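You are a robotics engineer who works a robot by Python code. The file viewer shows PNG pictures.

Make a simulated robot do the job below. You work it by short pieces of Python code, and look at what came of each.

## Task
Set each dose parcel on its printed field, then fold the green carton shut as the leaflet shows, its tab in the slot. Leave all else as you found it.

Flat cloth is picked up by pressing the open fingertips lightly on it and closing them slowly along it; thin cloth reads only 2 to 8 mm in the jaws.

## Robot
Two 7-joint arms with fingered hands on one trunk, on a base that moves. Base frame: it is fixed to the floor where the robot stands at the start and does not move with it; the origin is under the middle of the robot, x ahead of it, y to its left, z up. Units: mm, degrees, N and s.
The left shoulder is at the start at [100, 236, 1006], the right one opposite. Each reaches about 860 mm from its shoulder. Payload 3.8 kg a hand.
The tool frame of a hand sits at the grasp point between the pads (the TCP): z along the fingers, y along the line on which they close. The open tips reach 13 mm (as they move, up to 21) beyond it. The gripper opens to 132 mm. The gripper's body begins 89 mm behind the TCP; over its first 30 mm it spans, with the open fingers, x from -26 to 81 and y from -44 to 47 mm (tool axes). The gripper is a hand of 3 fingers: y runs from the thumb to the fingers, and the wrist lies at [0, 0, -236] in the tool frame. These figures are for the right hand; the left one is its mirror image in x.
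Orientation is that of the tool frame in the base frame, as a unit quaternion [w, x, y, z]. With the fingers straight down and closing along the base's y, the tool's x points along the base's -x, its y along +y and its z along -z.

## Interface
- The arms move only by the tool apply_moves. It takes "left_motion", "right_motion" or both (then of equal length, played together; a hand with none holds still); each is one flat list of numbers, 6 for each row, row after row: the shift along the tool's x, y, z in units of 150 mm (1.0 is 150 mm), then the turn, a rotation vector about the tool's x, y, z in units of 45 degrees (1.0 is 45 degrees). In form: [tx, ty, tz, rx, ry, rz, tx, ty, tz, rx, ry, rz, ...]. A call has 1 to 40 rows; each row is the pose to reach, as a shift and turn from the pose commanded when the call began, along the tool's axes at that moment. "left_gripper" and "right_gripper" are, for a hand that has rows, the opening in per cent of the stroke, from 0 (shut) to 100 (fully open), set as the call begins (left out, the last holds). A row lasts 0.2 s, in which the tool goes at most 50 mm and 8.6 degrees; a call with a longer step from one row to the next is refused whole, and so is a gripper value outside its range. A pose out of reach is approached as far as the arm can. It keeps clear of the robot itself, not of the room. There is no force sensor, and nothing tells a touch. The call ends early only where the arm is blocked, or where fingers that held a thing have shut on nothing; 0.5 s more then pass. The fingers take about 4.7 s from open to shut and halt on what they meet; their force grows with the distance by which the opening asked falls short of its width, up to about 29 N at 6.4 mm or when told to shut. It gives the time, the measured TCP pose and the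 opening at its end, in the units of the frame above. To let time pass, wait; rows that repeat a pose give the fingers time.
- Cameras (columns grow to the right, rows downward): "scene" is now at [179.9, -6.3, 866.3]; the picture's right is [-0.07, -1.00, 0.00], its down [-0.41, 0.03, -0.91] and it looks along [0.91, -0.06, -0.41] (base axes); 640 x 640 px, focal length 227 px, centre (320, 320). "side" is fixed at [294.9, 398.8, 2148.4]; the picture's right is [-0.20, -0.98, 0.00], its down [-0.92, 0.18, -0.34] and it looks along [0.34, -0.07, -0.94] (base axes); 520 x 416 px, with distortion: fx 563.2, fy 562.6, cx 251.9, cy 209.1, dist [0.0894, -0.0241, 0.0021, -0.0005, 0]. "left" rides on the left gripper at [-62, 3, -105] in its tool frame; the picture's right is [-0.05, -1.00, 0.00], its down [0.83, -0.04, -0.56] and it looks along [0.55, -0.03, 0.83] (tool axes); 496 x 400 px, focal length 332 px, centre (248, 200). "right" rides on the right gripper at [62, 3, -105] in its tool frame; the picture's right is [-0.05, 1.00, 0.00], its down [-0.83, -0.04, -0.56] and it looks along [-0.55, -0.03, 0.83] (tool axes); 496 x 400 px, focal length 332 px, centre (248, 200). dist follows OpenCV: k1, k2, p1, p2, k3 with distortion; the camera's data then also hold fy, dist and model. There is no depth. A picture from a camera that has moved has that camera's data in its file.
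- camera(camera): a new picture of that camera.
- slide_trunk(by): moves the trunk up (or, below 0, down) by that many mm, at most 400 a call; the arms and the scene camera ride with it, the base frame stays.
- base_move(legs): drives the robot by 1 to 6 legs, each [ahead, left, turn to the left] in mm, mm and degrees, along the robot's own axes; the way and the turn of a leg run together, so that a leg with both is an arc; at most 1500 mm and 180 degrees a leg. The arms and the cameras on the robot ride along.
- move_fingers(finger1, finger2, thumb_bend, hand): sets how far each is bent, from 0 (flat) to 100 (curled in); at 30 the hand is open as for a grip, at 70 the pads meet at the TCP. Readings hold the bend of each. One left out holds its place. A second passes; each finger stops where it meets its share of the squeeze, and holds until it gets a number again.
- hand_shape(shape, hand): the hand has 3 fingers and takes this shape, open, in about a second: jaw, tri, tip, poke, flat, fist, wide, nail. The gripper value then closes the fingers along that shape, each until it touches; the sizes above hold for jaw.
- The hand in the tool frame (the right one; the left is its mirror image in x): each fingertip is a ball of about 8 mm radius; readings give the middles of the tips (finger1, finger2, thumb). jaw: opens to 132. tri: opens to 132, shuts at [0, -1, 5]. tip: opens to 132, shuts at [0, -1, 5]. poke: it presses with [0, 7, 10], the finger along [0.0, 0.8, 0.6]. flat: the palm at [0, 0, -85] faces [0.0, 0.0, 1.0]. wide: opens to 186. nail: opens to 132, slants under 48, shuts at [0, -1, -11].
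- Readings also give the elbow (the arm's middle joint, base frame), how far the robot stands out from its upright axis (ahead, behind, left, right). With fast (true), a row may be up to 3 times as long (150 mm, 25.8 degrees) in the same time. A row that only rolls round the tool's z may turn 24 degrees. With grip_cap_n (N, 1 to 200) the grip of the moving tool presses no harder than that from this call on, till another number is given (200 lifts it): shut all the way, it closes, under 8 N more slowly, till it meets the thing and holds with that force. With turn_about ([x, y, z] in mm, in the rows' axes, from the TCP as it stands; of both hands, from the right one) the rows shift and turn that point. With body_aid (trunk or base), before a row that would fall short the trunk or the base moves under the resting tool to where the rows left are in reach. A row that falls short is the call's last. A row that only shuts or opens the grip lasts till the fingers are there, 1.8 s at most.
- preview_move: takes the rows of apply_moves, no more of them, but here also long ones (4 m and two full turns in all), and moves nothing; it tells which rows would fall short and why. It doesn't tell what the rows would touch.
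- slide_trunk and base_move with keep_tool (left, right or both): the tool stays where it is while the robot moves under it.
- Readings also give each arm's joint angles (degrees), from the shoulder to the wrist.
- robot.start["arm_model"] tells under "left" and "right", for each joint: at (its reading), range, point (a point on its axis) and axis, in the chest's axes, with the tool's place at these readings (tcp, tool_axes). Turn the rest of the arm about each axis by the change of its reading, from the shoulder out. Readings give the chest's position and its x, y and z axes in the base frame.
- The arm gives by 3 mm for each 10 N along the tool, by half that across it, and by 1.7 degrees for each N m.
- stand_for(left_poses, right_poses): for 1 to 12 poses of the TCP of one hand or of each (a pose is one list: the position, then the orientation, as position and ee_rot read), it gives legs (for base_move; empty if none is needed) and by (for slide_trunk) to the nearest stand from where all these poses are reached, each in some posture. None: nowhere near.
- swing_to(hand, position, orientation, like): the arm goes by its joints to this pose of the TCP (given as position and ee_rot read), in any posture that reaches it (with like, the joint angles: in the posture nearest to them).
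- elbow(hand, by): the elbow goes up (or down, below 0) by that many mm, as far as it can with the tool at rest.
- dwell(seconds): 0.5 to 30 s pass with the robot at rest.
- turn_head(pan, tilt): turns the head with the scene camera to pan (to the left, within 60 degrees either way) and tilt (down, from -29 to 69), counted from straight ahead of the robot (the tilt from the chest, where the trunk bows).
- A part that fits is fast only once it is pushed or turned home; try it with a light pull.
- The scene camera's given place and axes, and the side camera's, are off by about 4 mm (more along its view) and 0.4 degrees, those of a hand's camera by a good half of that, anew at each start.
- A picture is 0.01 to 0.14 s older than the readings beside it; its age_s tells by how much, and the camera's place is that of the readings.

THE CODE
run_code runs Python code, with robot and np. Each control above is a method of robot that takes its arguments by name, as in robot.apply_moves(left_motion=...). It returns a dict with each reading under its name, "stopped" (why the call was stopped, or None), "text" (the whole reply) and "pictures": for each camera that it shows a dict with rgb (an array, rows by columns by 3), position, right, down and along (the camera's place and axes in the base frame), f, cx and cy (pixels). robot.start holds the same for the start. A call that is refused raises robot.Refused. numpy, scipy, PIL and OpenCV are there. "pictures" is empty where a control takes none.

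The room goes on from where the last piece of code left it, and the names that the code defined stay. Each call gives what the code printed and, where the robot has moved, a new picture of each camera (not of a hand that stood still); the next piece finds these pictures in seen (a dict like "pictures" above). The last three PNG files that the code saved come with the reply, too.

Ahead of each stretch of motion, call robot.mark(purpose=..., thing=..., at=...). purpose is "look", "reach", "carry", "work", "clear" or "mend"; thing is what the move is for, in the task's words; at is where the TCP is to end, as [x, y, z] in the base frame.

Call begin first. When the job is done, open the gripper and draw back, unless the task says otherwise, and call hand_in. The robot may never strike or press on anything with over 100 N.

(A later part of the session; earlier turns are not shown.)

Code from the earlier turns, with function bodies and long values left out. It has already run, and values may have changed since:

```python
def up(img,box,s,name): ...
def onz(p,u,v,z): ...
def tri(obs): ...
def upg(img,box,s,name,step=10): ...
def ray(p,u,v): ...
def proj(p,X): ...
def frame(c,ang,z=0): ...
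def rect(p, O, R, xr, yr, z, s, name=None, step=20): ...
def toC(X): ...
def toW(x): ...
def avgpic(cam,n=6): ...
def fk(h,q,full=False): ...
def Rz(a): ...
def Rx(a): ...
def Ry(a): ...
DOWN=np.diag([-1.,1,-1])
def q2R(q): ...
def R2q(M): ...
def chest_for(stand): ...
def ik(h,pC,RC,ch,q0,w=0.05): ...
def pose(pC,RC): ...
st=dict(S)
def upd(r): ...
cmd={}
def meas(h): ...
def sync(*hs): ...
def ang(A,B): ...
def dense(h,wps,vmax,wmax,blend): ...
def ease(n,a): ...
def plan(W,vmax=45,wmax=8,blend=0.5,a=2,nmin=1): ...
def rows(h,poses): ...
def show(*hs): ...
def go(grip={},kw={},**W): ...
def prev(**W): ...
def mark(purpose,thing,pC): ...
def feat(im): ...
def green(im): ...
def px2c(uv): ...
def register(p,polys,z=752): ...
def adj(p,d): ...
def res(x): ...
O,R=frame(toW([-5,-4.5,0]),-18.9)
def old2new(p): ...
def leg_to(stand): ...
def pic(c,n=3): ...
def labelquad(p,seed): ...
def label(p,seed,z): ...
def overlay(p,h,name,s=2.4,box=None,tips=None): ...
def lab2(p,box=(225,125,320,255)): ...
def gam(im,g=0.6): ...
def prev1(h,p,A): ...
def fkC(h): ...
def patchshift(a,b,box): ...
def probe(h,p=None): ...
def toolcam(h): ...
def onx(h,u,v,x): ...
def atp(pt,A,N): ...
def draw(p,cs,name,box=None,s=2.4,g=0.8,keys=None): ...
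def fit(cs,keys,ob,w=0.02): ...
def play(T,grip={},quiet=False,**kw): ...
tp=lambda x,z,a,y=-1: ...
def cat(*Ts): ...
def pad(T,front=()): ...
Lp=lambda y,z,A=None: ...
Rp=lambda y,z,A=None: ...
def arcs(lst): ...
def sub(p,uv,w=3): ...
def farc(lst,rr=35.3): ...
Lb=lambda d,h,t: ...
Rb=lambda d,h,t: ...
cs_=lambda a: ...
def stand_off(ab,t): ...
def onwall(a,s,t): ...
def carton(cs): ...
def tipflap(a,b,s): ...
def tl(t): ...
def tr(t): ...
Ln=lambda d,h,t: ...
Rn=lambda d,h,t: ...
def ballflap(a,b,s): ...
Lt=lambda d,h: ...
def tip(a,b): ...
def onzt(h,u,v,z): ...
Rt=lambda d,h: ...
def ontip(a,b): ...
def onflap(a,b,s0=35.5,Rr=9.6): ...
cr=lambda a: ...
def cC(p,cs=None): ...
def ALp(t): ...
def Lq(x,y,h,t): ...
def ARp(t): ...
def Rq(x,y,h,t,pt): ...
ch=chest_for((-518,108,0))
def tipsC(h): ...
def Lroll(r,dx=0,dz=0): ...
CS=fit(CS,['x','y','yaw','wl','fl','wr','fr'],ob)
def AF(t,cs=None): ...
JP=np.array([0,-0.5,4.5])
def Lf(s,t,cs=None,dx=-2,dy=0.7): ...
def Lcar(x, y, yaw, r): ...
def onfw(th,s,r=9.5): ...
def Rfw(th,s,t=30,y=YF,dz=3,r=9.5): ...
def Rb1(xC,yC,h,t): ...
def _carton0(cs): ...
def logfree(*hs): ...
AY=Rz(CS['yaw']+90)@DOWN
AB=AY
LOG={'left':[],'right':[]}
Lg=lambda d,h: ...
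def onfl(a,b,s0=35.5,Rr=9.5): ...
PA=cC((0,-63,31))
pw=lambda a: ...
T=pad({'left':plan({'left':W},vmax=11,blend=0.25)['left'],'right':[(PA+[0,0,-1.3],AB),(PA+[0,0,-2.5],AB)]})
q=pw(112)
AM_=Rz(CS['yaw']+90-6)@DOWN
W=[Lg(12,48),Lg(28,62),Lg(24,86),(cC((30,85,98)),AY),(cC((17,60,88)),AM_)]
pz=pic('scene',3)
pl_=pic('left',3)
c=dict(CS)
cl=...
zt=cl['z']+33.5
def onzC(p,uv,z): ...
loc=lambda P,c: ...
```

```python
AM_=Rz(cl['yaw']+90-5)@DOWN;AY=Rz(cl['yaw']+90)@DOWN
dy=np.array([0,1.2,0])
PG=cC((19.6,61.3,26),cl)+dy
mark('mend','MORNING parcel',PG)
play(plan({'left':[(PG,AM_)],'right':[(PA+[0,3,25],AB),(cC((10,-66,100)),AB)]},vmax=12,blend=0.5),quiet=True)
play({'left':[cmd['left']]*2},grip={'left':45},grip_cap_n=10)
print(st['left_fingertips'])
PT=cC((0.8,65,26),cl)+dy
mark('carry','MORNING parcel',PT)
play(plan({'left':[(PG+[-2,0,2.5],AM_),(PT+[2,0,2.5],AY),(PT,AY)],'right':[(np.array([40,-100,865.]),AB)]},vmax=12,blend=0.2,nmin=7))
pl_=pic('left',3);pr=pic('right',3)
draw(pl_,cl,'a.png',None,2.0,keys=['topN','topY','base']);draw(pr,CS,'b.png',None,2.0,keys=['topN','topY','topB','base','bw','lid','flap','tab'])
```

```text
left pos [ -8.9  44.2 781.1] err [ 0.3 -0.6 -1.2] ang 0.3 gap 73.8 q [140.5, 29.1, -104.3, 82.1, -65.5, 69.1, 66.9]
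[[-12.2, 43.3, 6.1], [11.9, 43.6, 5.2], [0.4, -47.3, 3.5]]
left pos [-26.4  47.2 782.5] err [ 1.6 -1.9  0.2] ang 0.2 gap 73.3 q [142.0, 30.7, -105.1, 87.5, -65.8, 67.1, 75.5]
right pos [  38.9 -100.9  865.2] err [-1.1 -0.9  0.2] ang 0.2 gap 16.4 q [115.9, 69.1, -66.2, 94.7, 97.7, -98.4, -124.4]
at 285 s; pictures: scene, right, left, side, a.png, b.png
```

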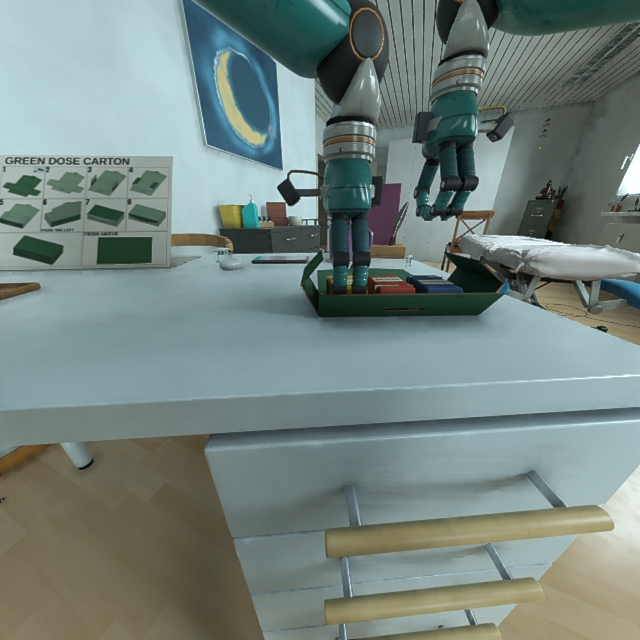

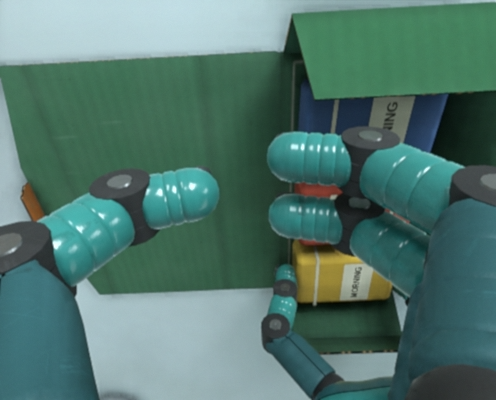

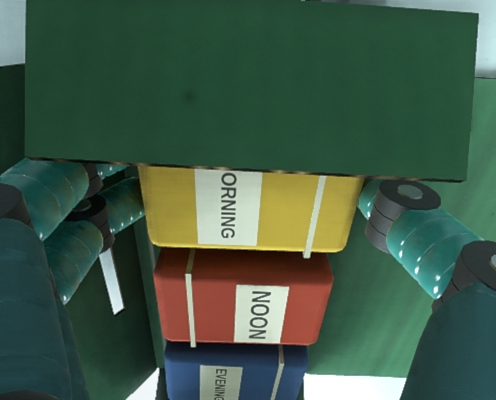

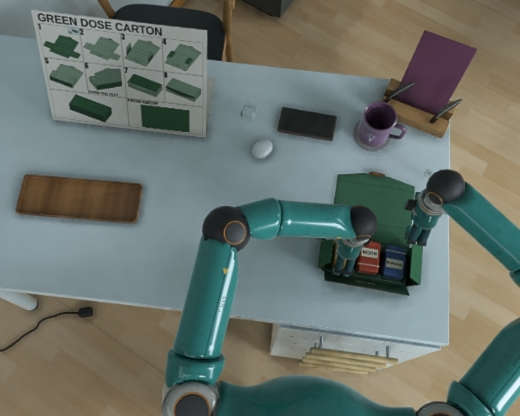

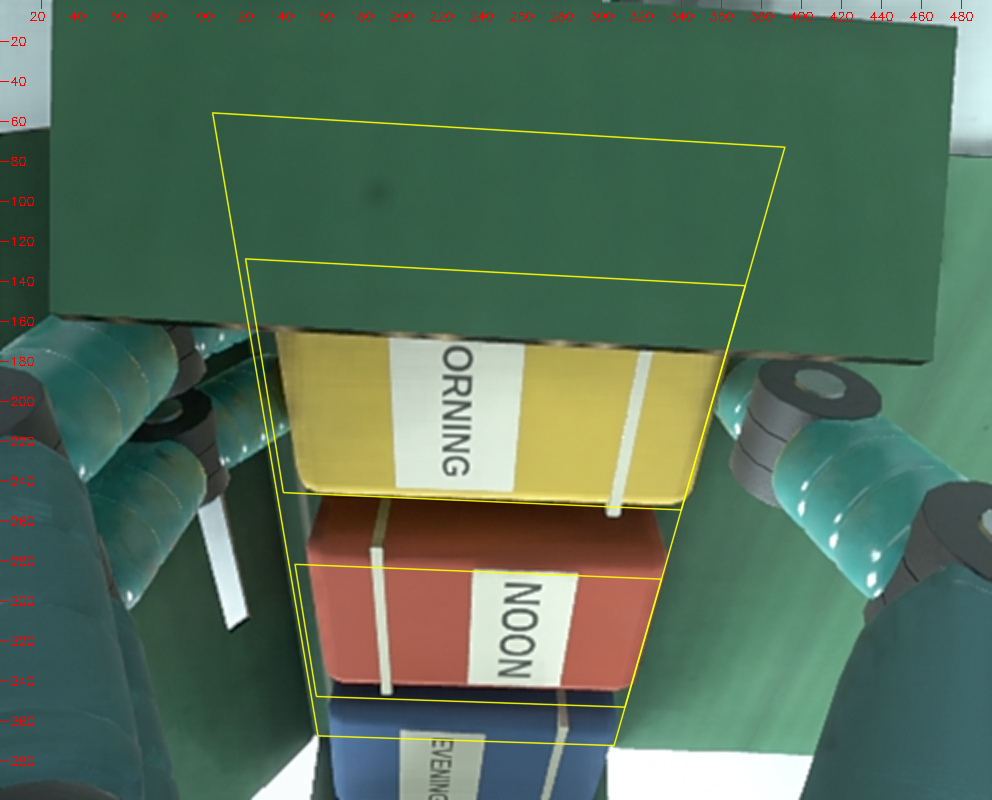

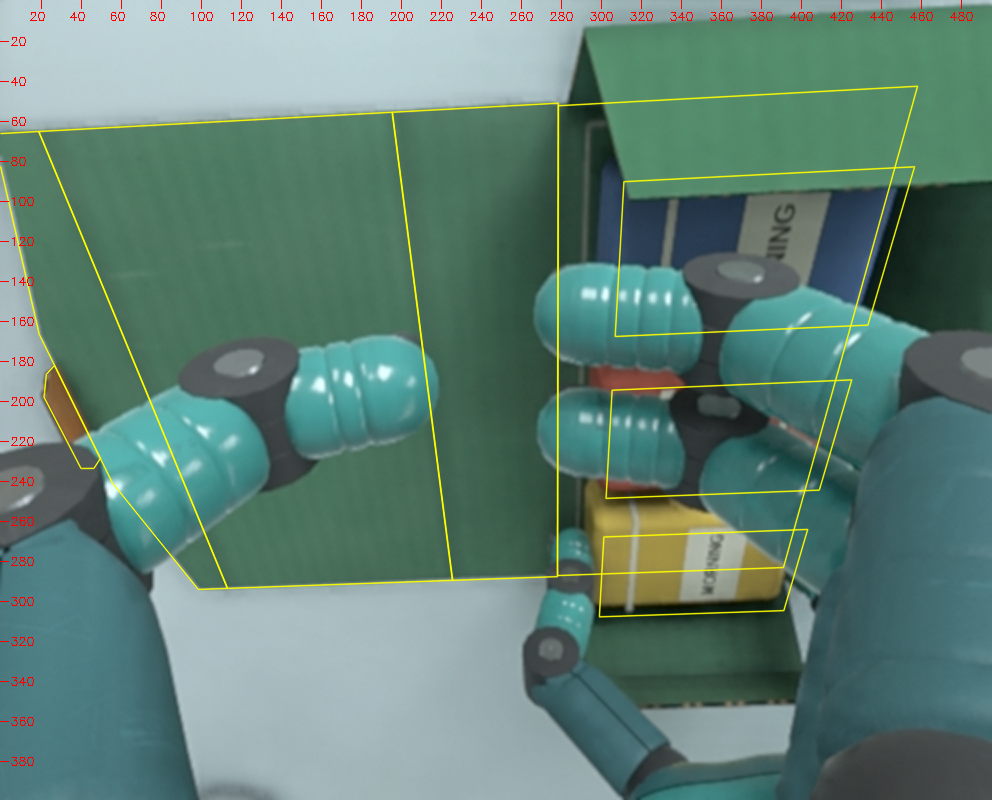

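```python
PT=PT+[-2.5,0,0]
play(plan({'left':[(PT,AY)]},vmax=3),quiet=True)
def ALa(p,r): return Rz(CS['yaw'])@Rx(-r)@Ry(-p)@Rz(90)@DOWN
FO=np.array([-12,10.5,5.])
La=lambda h,p=22,r=12:atp(cC((-21,73,h)),ALa(p,r),FO)
def Rtab(h,t,dx=0): return atp(cC((237+dx,0,h)),ARp(t),JP)
print(prev1('right',*Rtab(10,8))[0],prev1('right',*Rtab(10,6))[0])
mark('reach','tab of the green carton',Rtab(10,8)[0])
upd(robot.hand_shape(shape='jaw',hand='right'))
T1={'left':[cmd['left']]*2+plan({'left':[(PT+[0,-2,42],AY)]},vmax=12)['left']}
sv=cmd['left'];cmd['left']=T1['left'][-1]
T2=plan({'left':[(PT+[-3,-4,52],ALa(4,2)),La(62,16,9),La(47),La(40)]},vmax=6,wmax=2.0,blend=0.6);cmd['left']=sv
n=len(T1['left'])+len(T2['left']);print(len(T1['left']),len(T2['left']))
TR=plan({'right':[(np.array([115,-70,850.]),ARp(3)),Rtab(45,8,-25)]},vmax=20,blend=1.0,nmin=n)['right']
k=len(T1['left'])
play({'left':T1['left'],'right':TR[:k]},grip={'left':66,'right':12},quiet=True)
play({'left':T2['left'],'right':TR[k:]},grip={'left':4})
probe('left');logfree('right')
pz=pic('scene',3);pr=pic('right',3)
draw(pz,CS,'a.png',(275,215,545,365),4,keys=['wl','fl','fw','wr','fr','slot','topY']);draw(pr,CS,'b.png',None,2.0,keys=['bw','lid','flap','tab'])
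```

```text
every row is in reach every row is in reach
8 16
left pos [-38.9  44.2 808.2] err [-0.2 -0.2  1. ] ang 0.2 gap 4.4 q [152.4, 37.7, -112.3, 114.6, -97.7, 47.9, 112.5]
right pos [181.1 -27.8 808. ] err [-1.5 -0.1  2.3] ang 0.4 gap 16.8 q [118.5, 43.8, -72.9, 56.7, 85.5, -87.2, -138.3]
  cmd [-38.7  44.3 807.2] read [-0.2 -0.2  1. ] fk [ 2.4  0.2 -0.1] cam [-0.7  0.5  0.7] tips [[-11.8, 8.5, 4.0], [11.9, 10.6, 4.6], [0.3, -11.5, 4.3]] [70.0, 68.0, 69.0]
right err [ 0.1 -0.3  1.9 -0.3  0.3  0.2] cam [ 0.8 -0.6  2.3] mean [ 0.1 -0.3  1.9 -0.3  0.3  0.2]
at 292 s; pictures: scene, right, left, side, a.png, b.png
```

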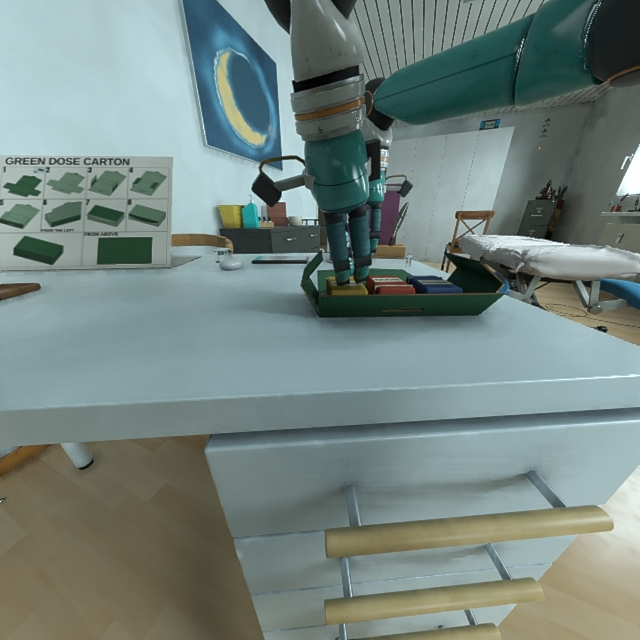

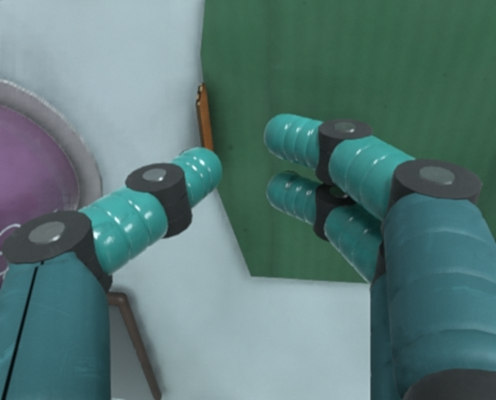

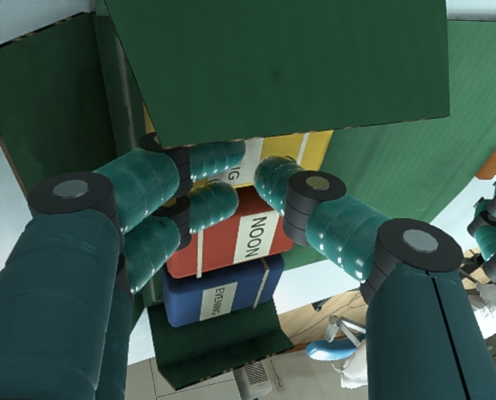

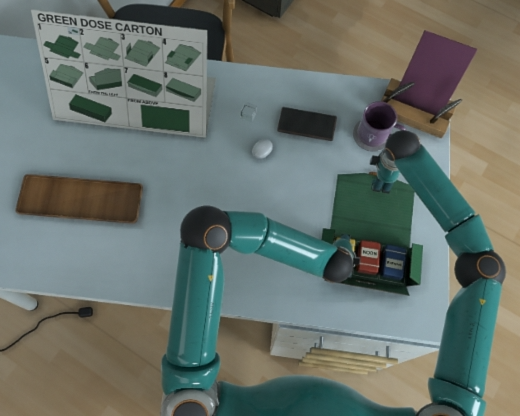

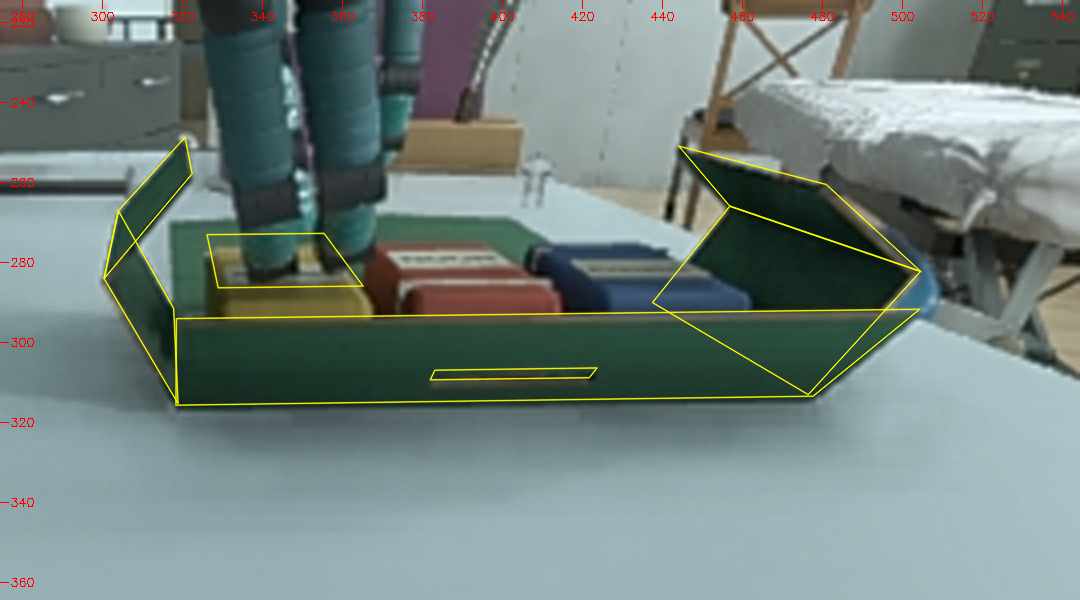

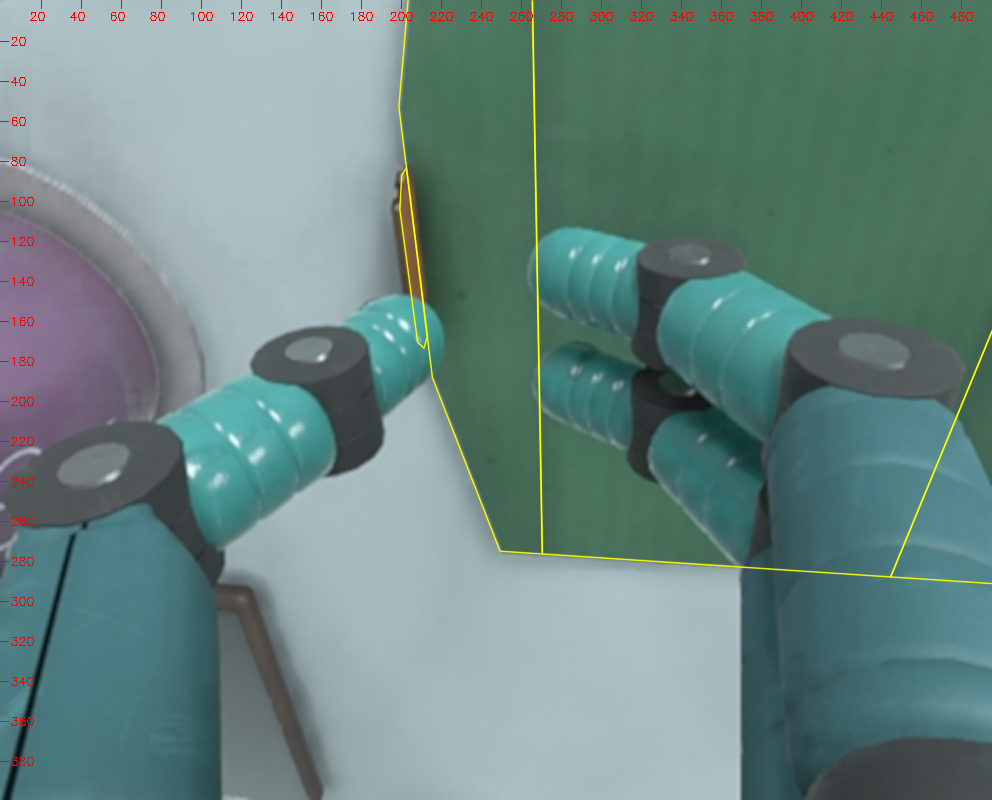

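```python
def Rch(th,t,r=185,n=9.6):
    q=r*cs_(th)+n*cs_(th+90);return atp(cC((52+q[0],0,0.5+q[1])),ARp(t),JP)
for thm,tm in((70,58),(78,66),(84,72),(90,78)):
    W=[Rtab(30,6,-1),Rch(0,6)]+[Rch(thm*f,6+(tm-6)*f) for f in np.linspace(0.1,1,10)]
    print(thm,tm);prev(right=W,vmax=16,blend=0.2)
    q=np.array(st['right_joint angles'])
    for w in W:q,e=ik('right',*w,ch,q)
    print(np.round(q),e)
```

```text
70 58
20 every row is in reach
right fingertips at the last pose, as now bent (base frame): [[688.0, -13.0, 920.0], [697.0, 9.0, 920.0], [708.0, -8.0, 949.0]]
[119.  68. -72. 130.  42. -91. -88.] 0.014126689783012614
78 66
21 every row is in reach
right fingertips at the last pose, as now bent (base frame): [[666.0, -5.0, 925.0], [675.0, 17.0, 925.0], [682.0, 2.0, 956.0]]
[118.  67. -74. 139.  32. -98. -82.] 0.017357618883884186
84 72
22 every row is in reach
right fingertips at the last pose, as now bent (base frame): [[650.0, 1.0, 927.0], [659.0, 24.0, 927.0], [663.0, 9.0, 958.0]]
[  93.   56.  -51.  143.   13. -111. -100.] 1.3370603446176779
90 78
24 right hand would fall short: row 22, 23, 24 (row 22: joint 4 at its end (1 is at the shoulder); short by 7.0 mm and 2.0 degrees; the last pose is in reach with the trunk moved by 50.0 mm; with body_aid the robot looks for a place from which the rows are in reach)
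right fingertips at the last pose, as now bent (base frame): [[634.0, 8.0, 926.0], [642.0, 30.0, 926.0], [643.0, 17.0, 959.0]]
[  56.   -4.  -16.  143.  -35.  -91. -171.] 11.60992465623201
at 292 s; pictures: scene, side
```

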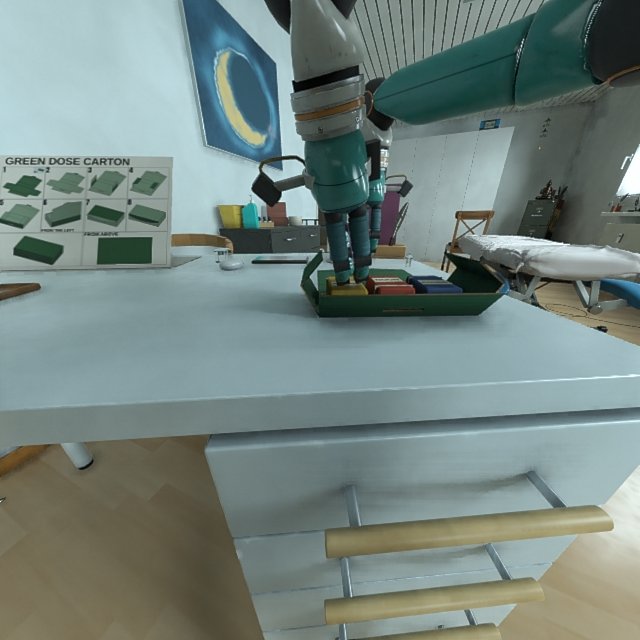

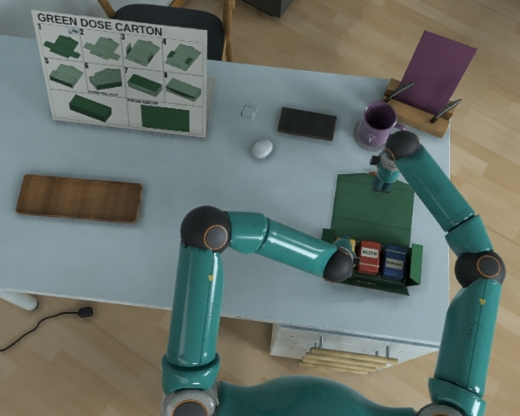

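```python
mark('reach','tab of the green carton',Rch(0,6)[0])
T=pad({'right':plan({'right':[Rtab(30,6,-1),Rch(0,6)]},vmax=8,blend=0.5)['right'],'left':[La(39),La(38),La(37.2)]})
play(T,quiet=True);probe('right')
play({'right':[cmd['right']]*2},grip={'right':0},grip_cap_n=12)
probe('left');probe('right')
pr=pic('right',3);draw(pr,CS,'b.png',(120,60,400,300),3.5,keys=['flap','tab'])
```

```text
cmd [207.7 -28.7 770.8] read [-1.5 -0.6  5.3] fk [1.  0.6 2.5] cam [-1.   0.1  3.8] tips [[12.1, 14.7, 4.9], [-12.3, 15.6, 4.8], [0.3, -16.4, 3.8]] [66.0, 66.0, 65.0]
right pos [207.  -27.8 773.3] err [-0.7  0.9  2.5] ang 0.2 gap 0.2 q [117.4, 35.5, -72.7, 39.2, 84.9, -85.1, -148.0]
  cmd [-38.7  44.3 804.4] read [ 2.8 -0.5  4.7] fk [ 4.  -0.9  2.8] cam [1.8 0.2 3.3] tips [[-12.0, 9.9, 5.7], [11.9, 10.6, 4.6], [0.3, -11.5, 4.3]] [69.0, 68.0, 69.0]
  cmd [207.7 -28.7 770.8] read [-0.7  0.9  2.5] fk [0.7 0.4 2.1] cam [-1.5  0.9  2.5] tips [[11.9, 8.0, 4.2], [-11.7, 8.1, 3.6], [0.4, -6.9, 3.3]] [70.0, 70.0, 70.0]
at 296 s; pictures: scene, right, side, b.png
```

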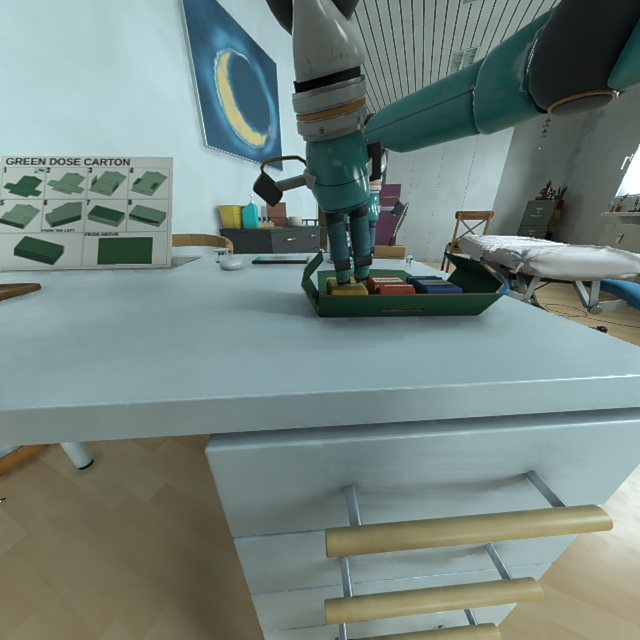

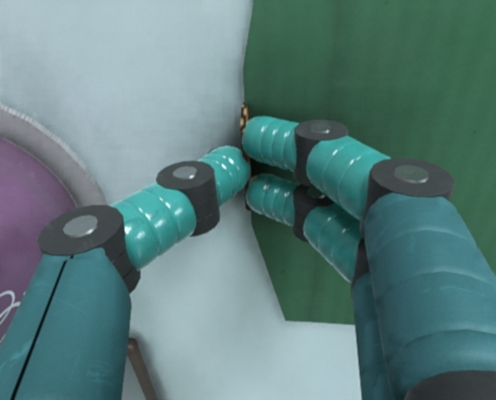

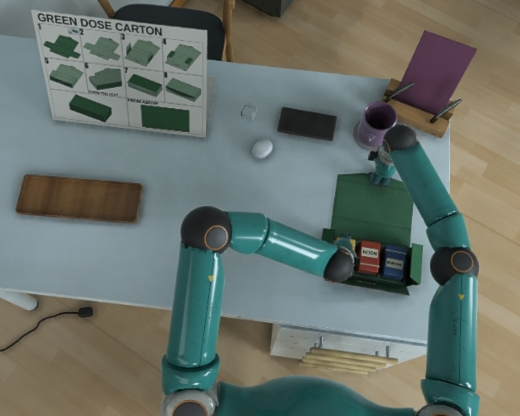

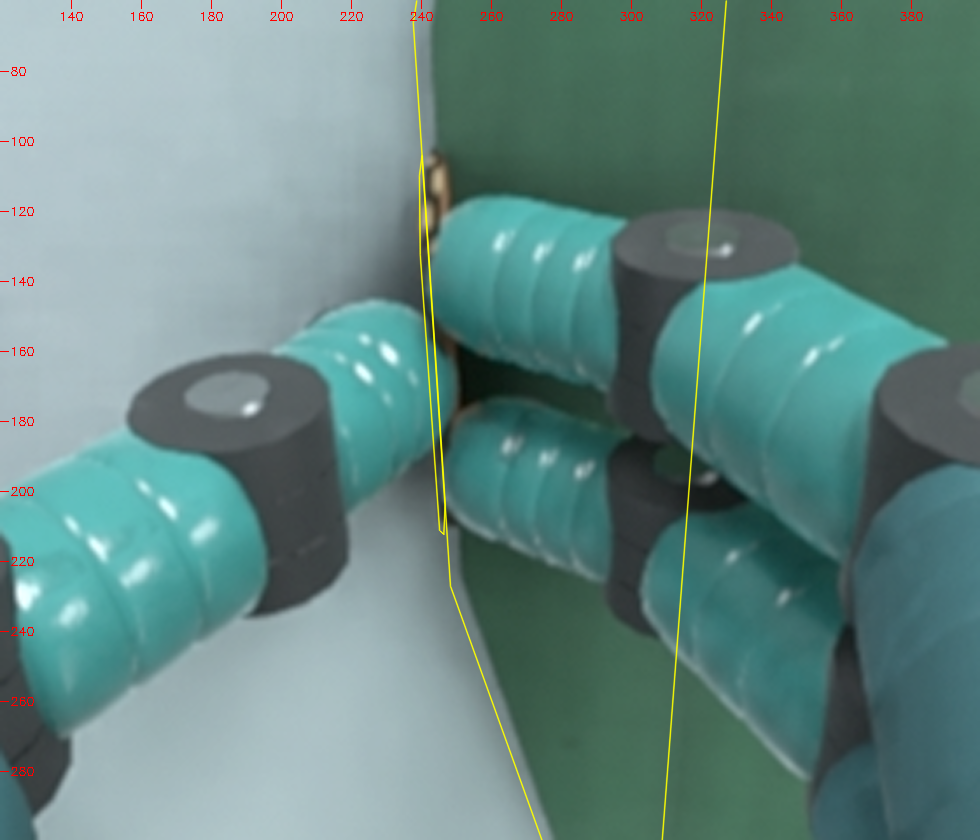

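```python
RN=dict(r=184,n=11)
W=[Rch(th,t,**RN) for th,t in((3,6),(8,8),(15,14),(22,20),(29,26),(35,32))]
mark('work','back wall of the green carton',W[-1][0])
play(plan({'right':W},vmax=14,blend=0.2,a=3));logfree('right')
c=dict(CS);c.update(bw=35,tab=90)
pr=pic('right',2);draw(pr,c,'b.png',(120,60,400,300),3.5,keys=['flap','tab'])
```

```text
right pos [164.4 -27.4 876.2] err [-1.  -0.4  1.3] ang 0.3 gap 0.1 q [119.6, 59.1, -72.6, 92.9, 68.5, -79.7, -114.7]
right err [-0.2  0.   1.4 -0.   0.2  0.3] cam [-0.3  0.1  2.8] mean [-0.1 -0.1  1.7 -0.2  0.2  0.2]
at 299 s; pictures: scene, right, side, b.png
```

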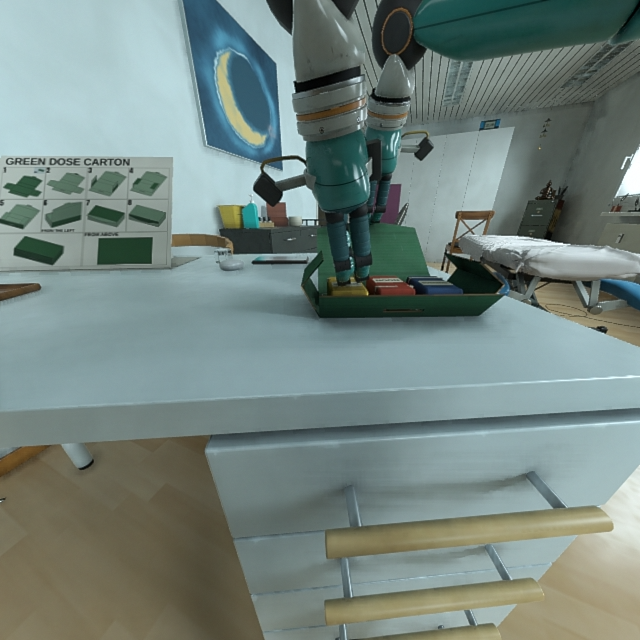

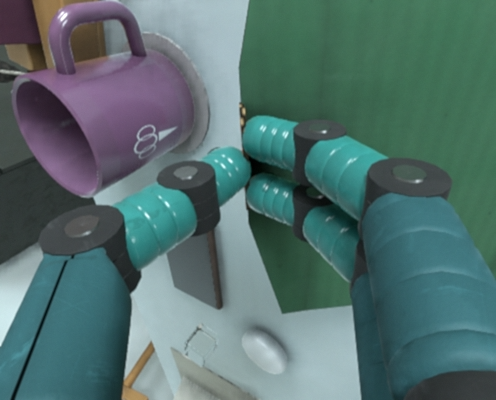

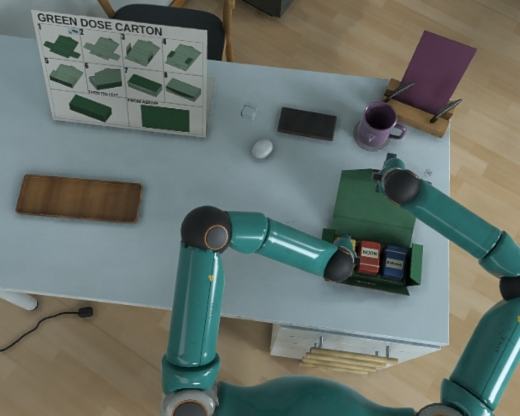

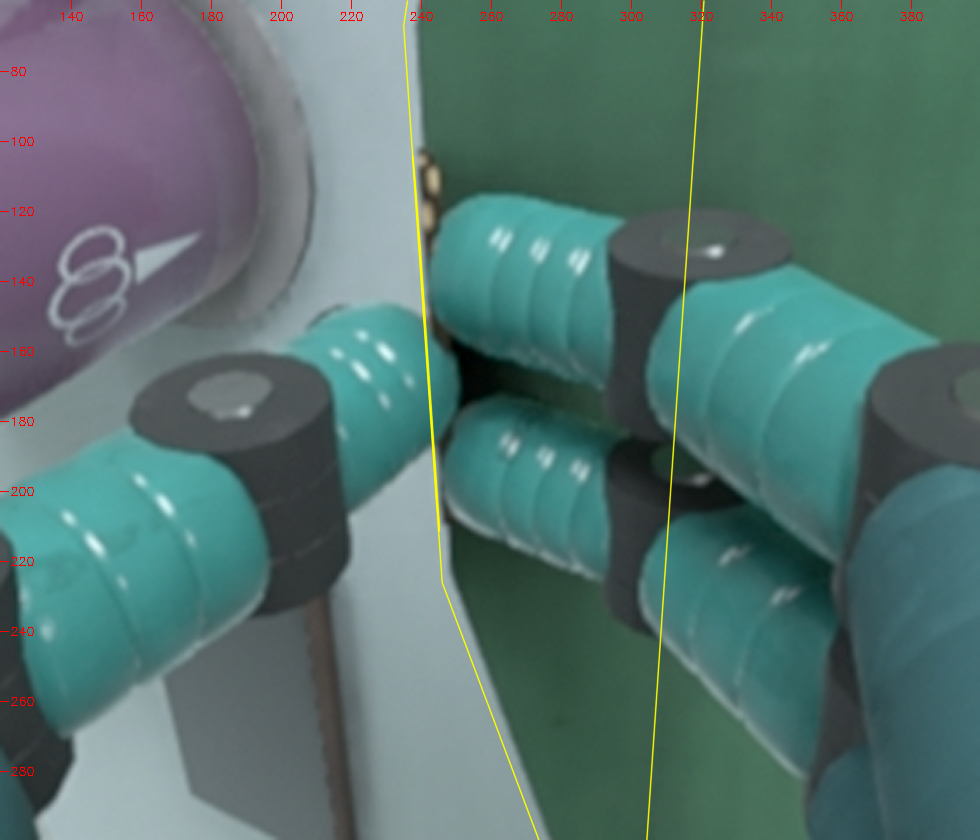

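```python
RN=dict(r=184.3,n=11)
W=[Rch(th,t,**RN) for th,t in((42,39),(49,45),(56,51),(63,57),(70,62),(75,65),(79,67))]
mark('work','back wall of the green carton',W[-1][0])
play(plan({'right':W},vmax=14,blend=0.2,a=3));logfree('right')
c=dict(CS);c.update(bw=79,tab=90)
pr=pic('right',2);draw(pr,c,'b.png',None,2,keys=['lid','flap','tab'])
pz=pic('scene',3);draw(pz,c,'a.png',(275,140,545,340),4,keys=['bw','lid','flap','wr','fr','fw'])
```

```text
right pos [ 43.6 -22.2 945. ] err [-0.3 -0.1  3.9] ang 0.2 gap 0.1 q [119.6, 67.8, -76.1, 140.4, 31.5, -99.1, -79.9]
right err [-0.2  0.1  3.4 -0.   0.  -0.2] cam [-0.9  0.6  3.4] mean [-0.1 -0.1  2.2 -0.1  0.2  0.1]
at 302 s; pictures: scene, right, side, b.png, a.png
```

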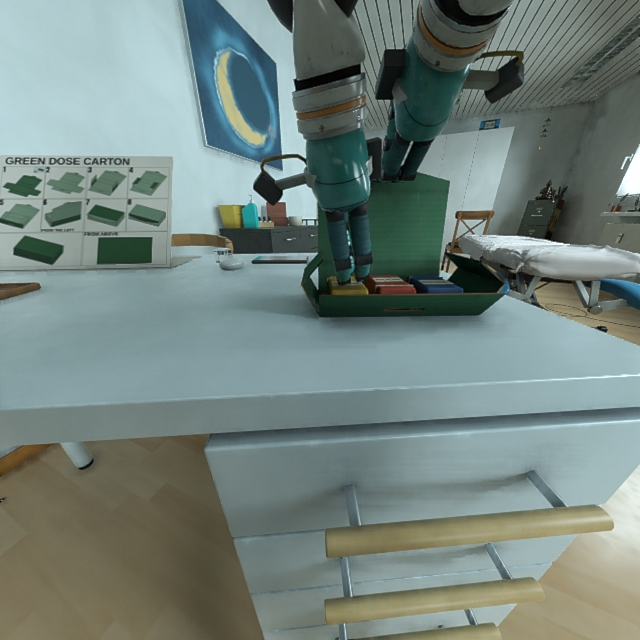

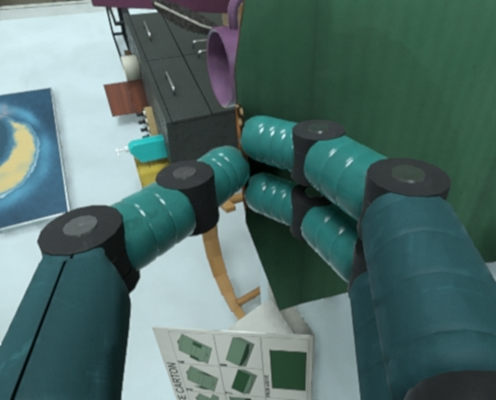

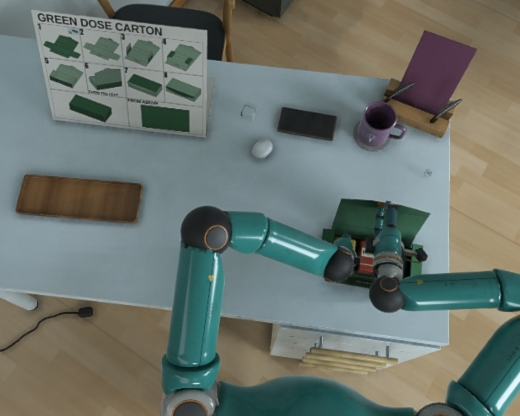

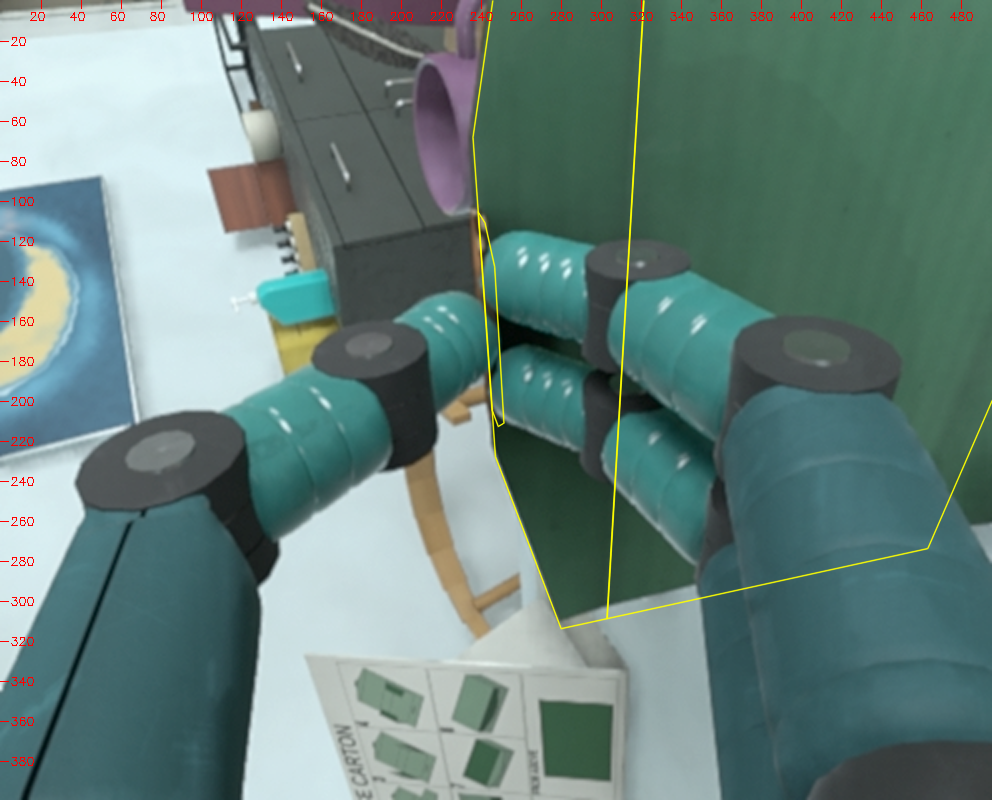

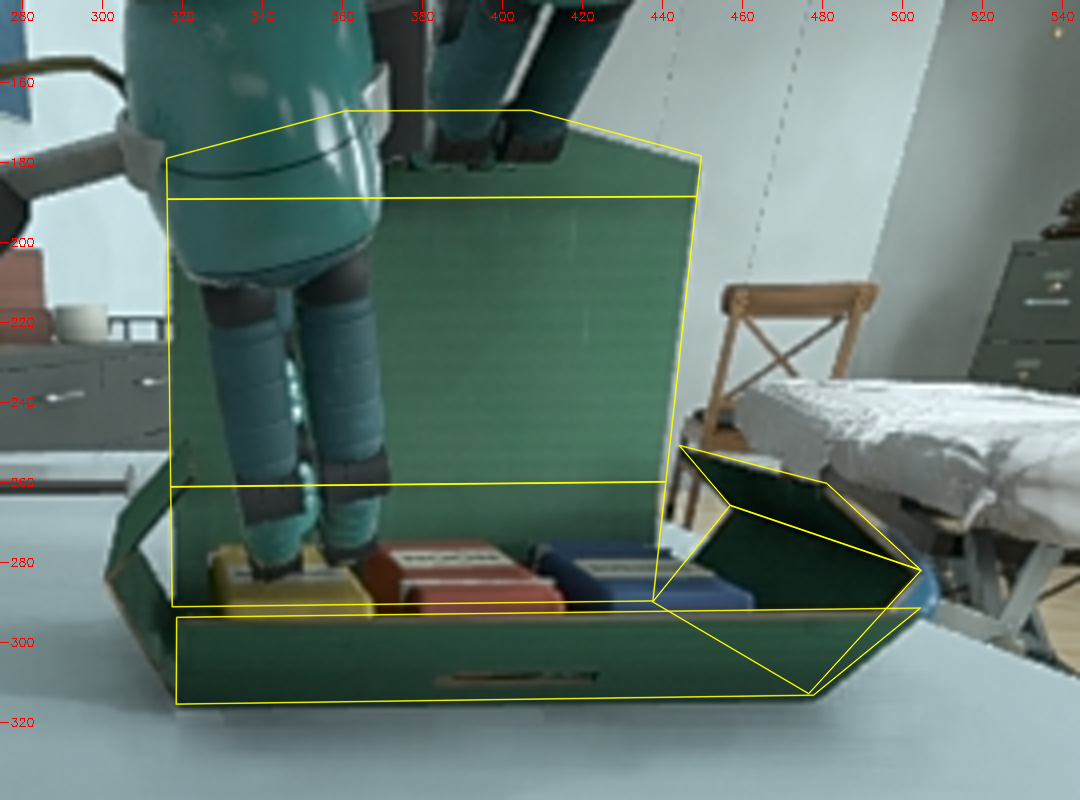

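```python
cmd['right']=(cmd['right'][0]+[0,0,2.2],cmd['right'][1]);LOG['right']=[]
def Rl2(a,d,t,L=136.5,n=11.5):
    q=49*cs_(a)+L*cs_(d)+n*cs_(d+90);return atp(cC((52+q[0],0,0.5+q[1])),ARp(t),JP)
print(Rl2(79,79,67)[0],cmd['right'][0])
W=[Rl2(*e) for e in((70,81,68),(60,83,70),(50,85,72),(40,87,73),(30,88,74))]
mark('work','lid of the green carton',W[-1][0])
play(plan({'right':W},vmax=6,blend=0.3,a=2));logfree('right')
c=dict(CS);c.update(bw=30,lid=58,tab=90)
pr=pic('right',2);draw(pr,c,'b.png',None,2,keys=['lid','flap','tab'])
pz=pic('scene',3);draw(pz,c,'a.png',(275,140,545,340),4,keys=['bw','lid','flap','wr','fr','fw'])
```

```text
[ 43.6 -22.1 942.4] [ 43.9 -22.1 943.3]
right pos [ 54.4 -23.3 919.3] err [-0.7 -0.7  0.4] ang 0.3 gap 0.1 q [114.1, 66.0, -82.2, 140.1, 14.6, -99.4, -77.2]
right err [ 0.5 -0.8 -0.3  0.2 -0.1  0. ] cam [ 0.8 -1.4 -1.1] mean [ 0.5 -0.8 -0.3  0.2 -0.1  0. ]
at 304 s; pictures: scene, right, side, b.png, a.png
```

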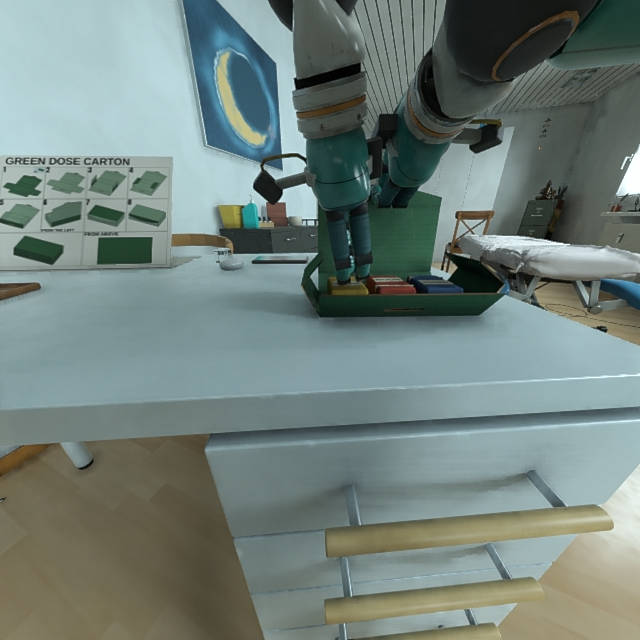

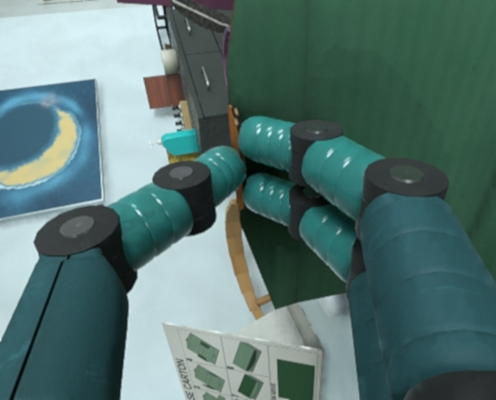

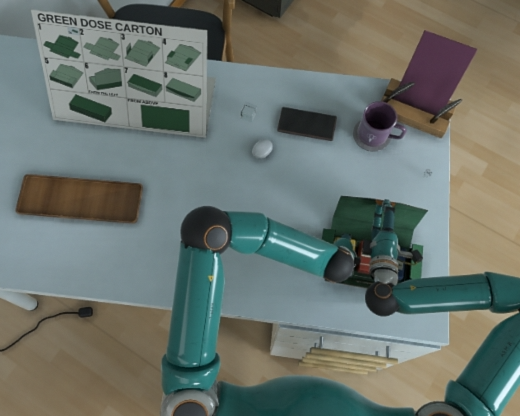

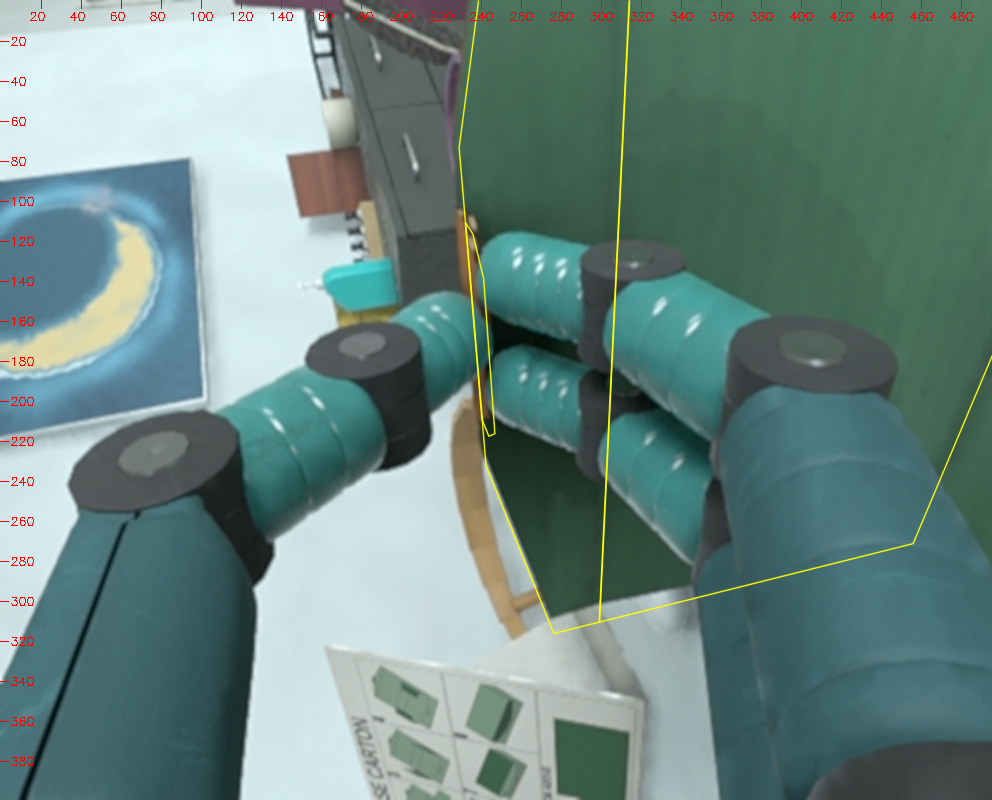

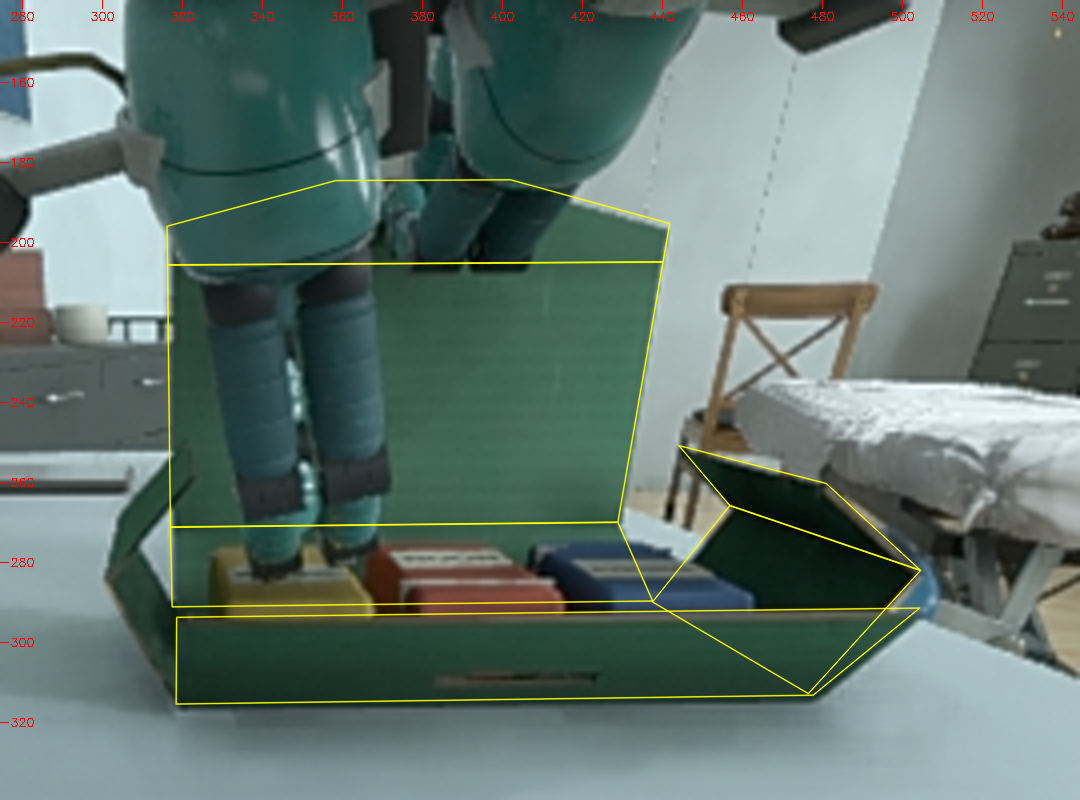

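```python
W=[Rl2(*e) for e in((32,80,67),(34,72,60),(36,65,53))]
mark('clear','tab of the green carton',W[-1][0])
play(plan({'right':W},vmax=12,blend=0.3,a=2),quiet=True)
def onlid(a,d,s,n): return np.array([52,0.5])+49*cs_(a)+s*cs_(d)+n*cs_(d+90)
T56=np.array([0,-45.7,4.3])
def Rth(a,d,s,n,t,y=48):
    q=onlid(a,d,s,n);return atp(cC((q[0],y,q[1])),ARp(t),T56)
def ALs(r=45,p=6,yw=0): return Rz(CS['yaw']+yw)@Ry(p)@Rx(-r)@Rz(90)@DOWN@Rz(5.2)
F100=np.array([12.2,74.3,5.])
Ls=lambda x,y,h,**k:atp(cC((x,y,h)),ALs(**k),F100)
play({'right':[cmd['right']]*2+[Rl2(36,65,52,n=13)]},grip={'right':56},quiet=True)
TR=plan({'right':[Rth(36,64,176,0,42,y=8),Rth(36,64,168,-22,22,y=32),Rth(36,64,150,-28,2,y=48)]},vmax=14,wmax=4,blend=0.8)['right']
TL=plan({'left':[La(85,16,10),(cC((-18,115,105)),ALs(r=22,p=-5,yw=3)),Ls(-94,125,50,yw=6)]},vmax=14,wmax=5,blend=0.8)['left']
T=pad({'left':TL,'right':TR});print(len(TL),len(TR))
mark('reach','lid of the green carton',TR[-1][0])
play({h:T[h][:3] for h in T},quiet=True)
play({h:T[h][3:] for h in T},grip={'left':100});logfree('left','right')
c=dict(CS);c.update(bw=36,lid=28,tab=90)
pr=pic('right',3);draw(pr,c,'b.png',None,2,keys=['bw','lid','flap','tab'])
pl_=pic('left',3);draw(pl_,c,'c.png',None,2,keys=['bw','lid','flap','tab','wl','fl','fw'])
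pz=pic('scene',3);draw(pz,c,'a.png',(275,140,545,340),4,keys=['bw','lid','flap','wr','fr','fw','wl','fl'])
```

```text
15 15
left pos [-41.1 121.5 799.6] err [ 1.9 -0.1  1.4] ang 0.5 gap 131.6 q [119.3, 70.2, -94.1, 113.9, -56.6, 32.6, 49.2]
right pos [109.7  23.7 909.9] err [-0.8  0.4 -0.9] ang 0.2 gap 73.0 q [127.7, 44.5, -70.1, 65.6, 94.6, -101.0, -127.0]
left err [ 2.6 -0.2  0.1 -0.1 -0.3  0.3] cam [ 2.8 -0.1  0.6] mean [ 1.2 -1.1 -0.1 -0.1 -0.1  0.1]
right err [ 0.4  0.5 -1.5  0.1  0.1  0.1] cam [ 0.5  0.5 -0.1] mean [ 0.5 -0.2 -0.9  0.2  0.   0.1]
at 312 s; pictures: scene, right, left, side, b.png, c.png, a.png
```

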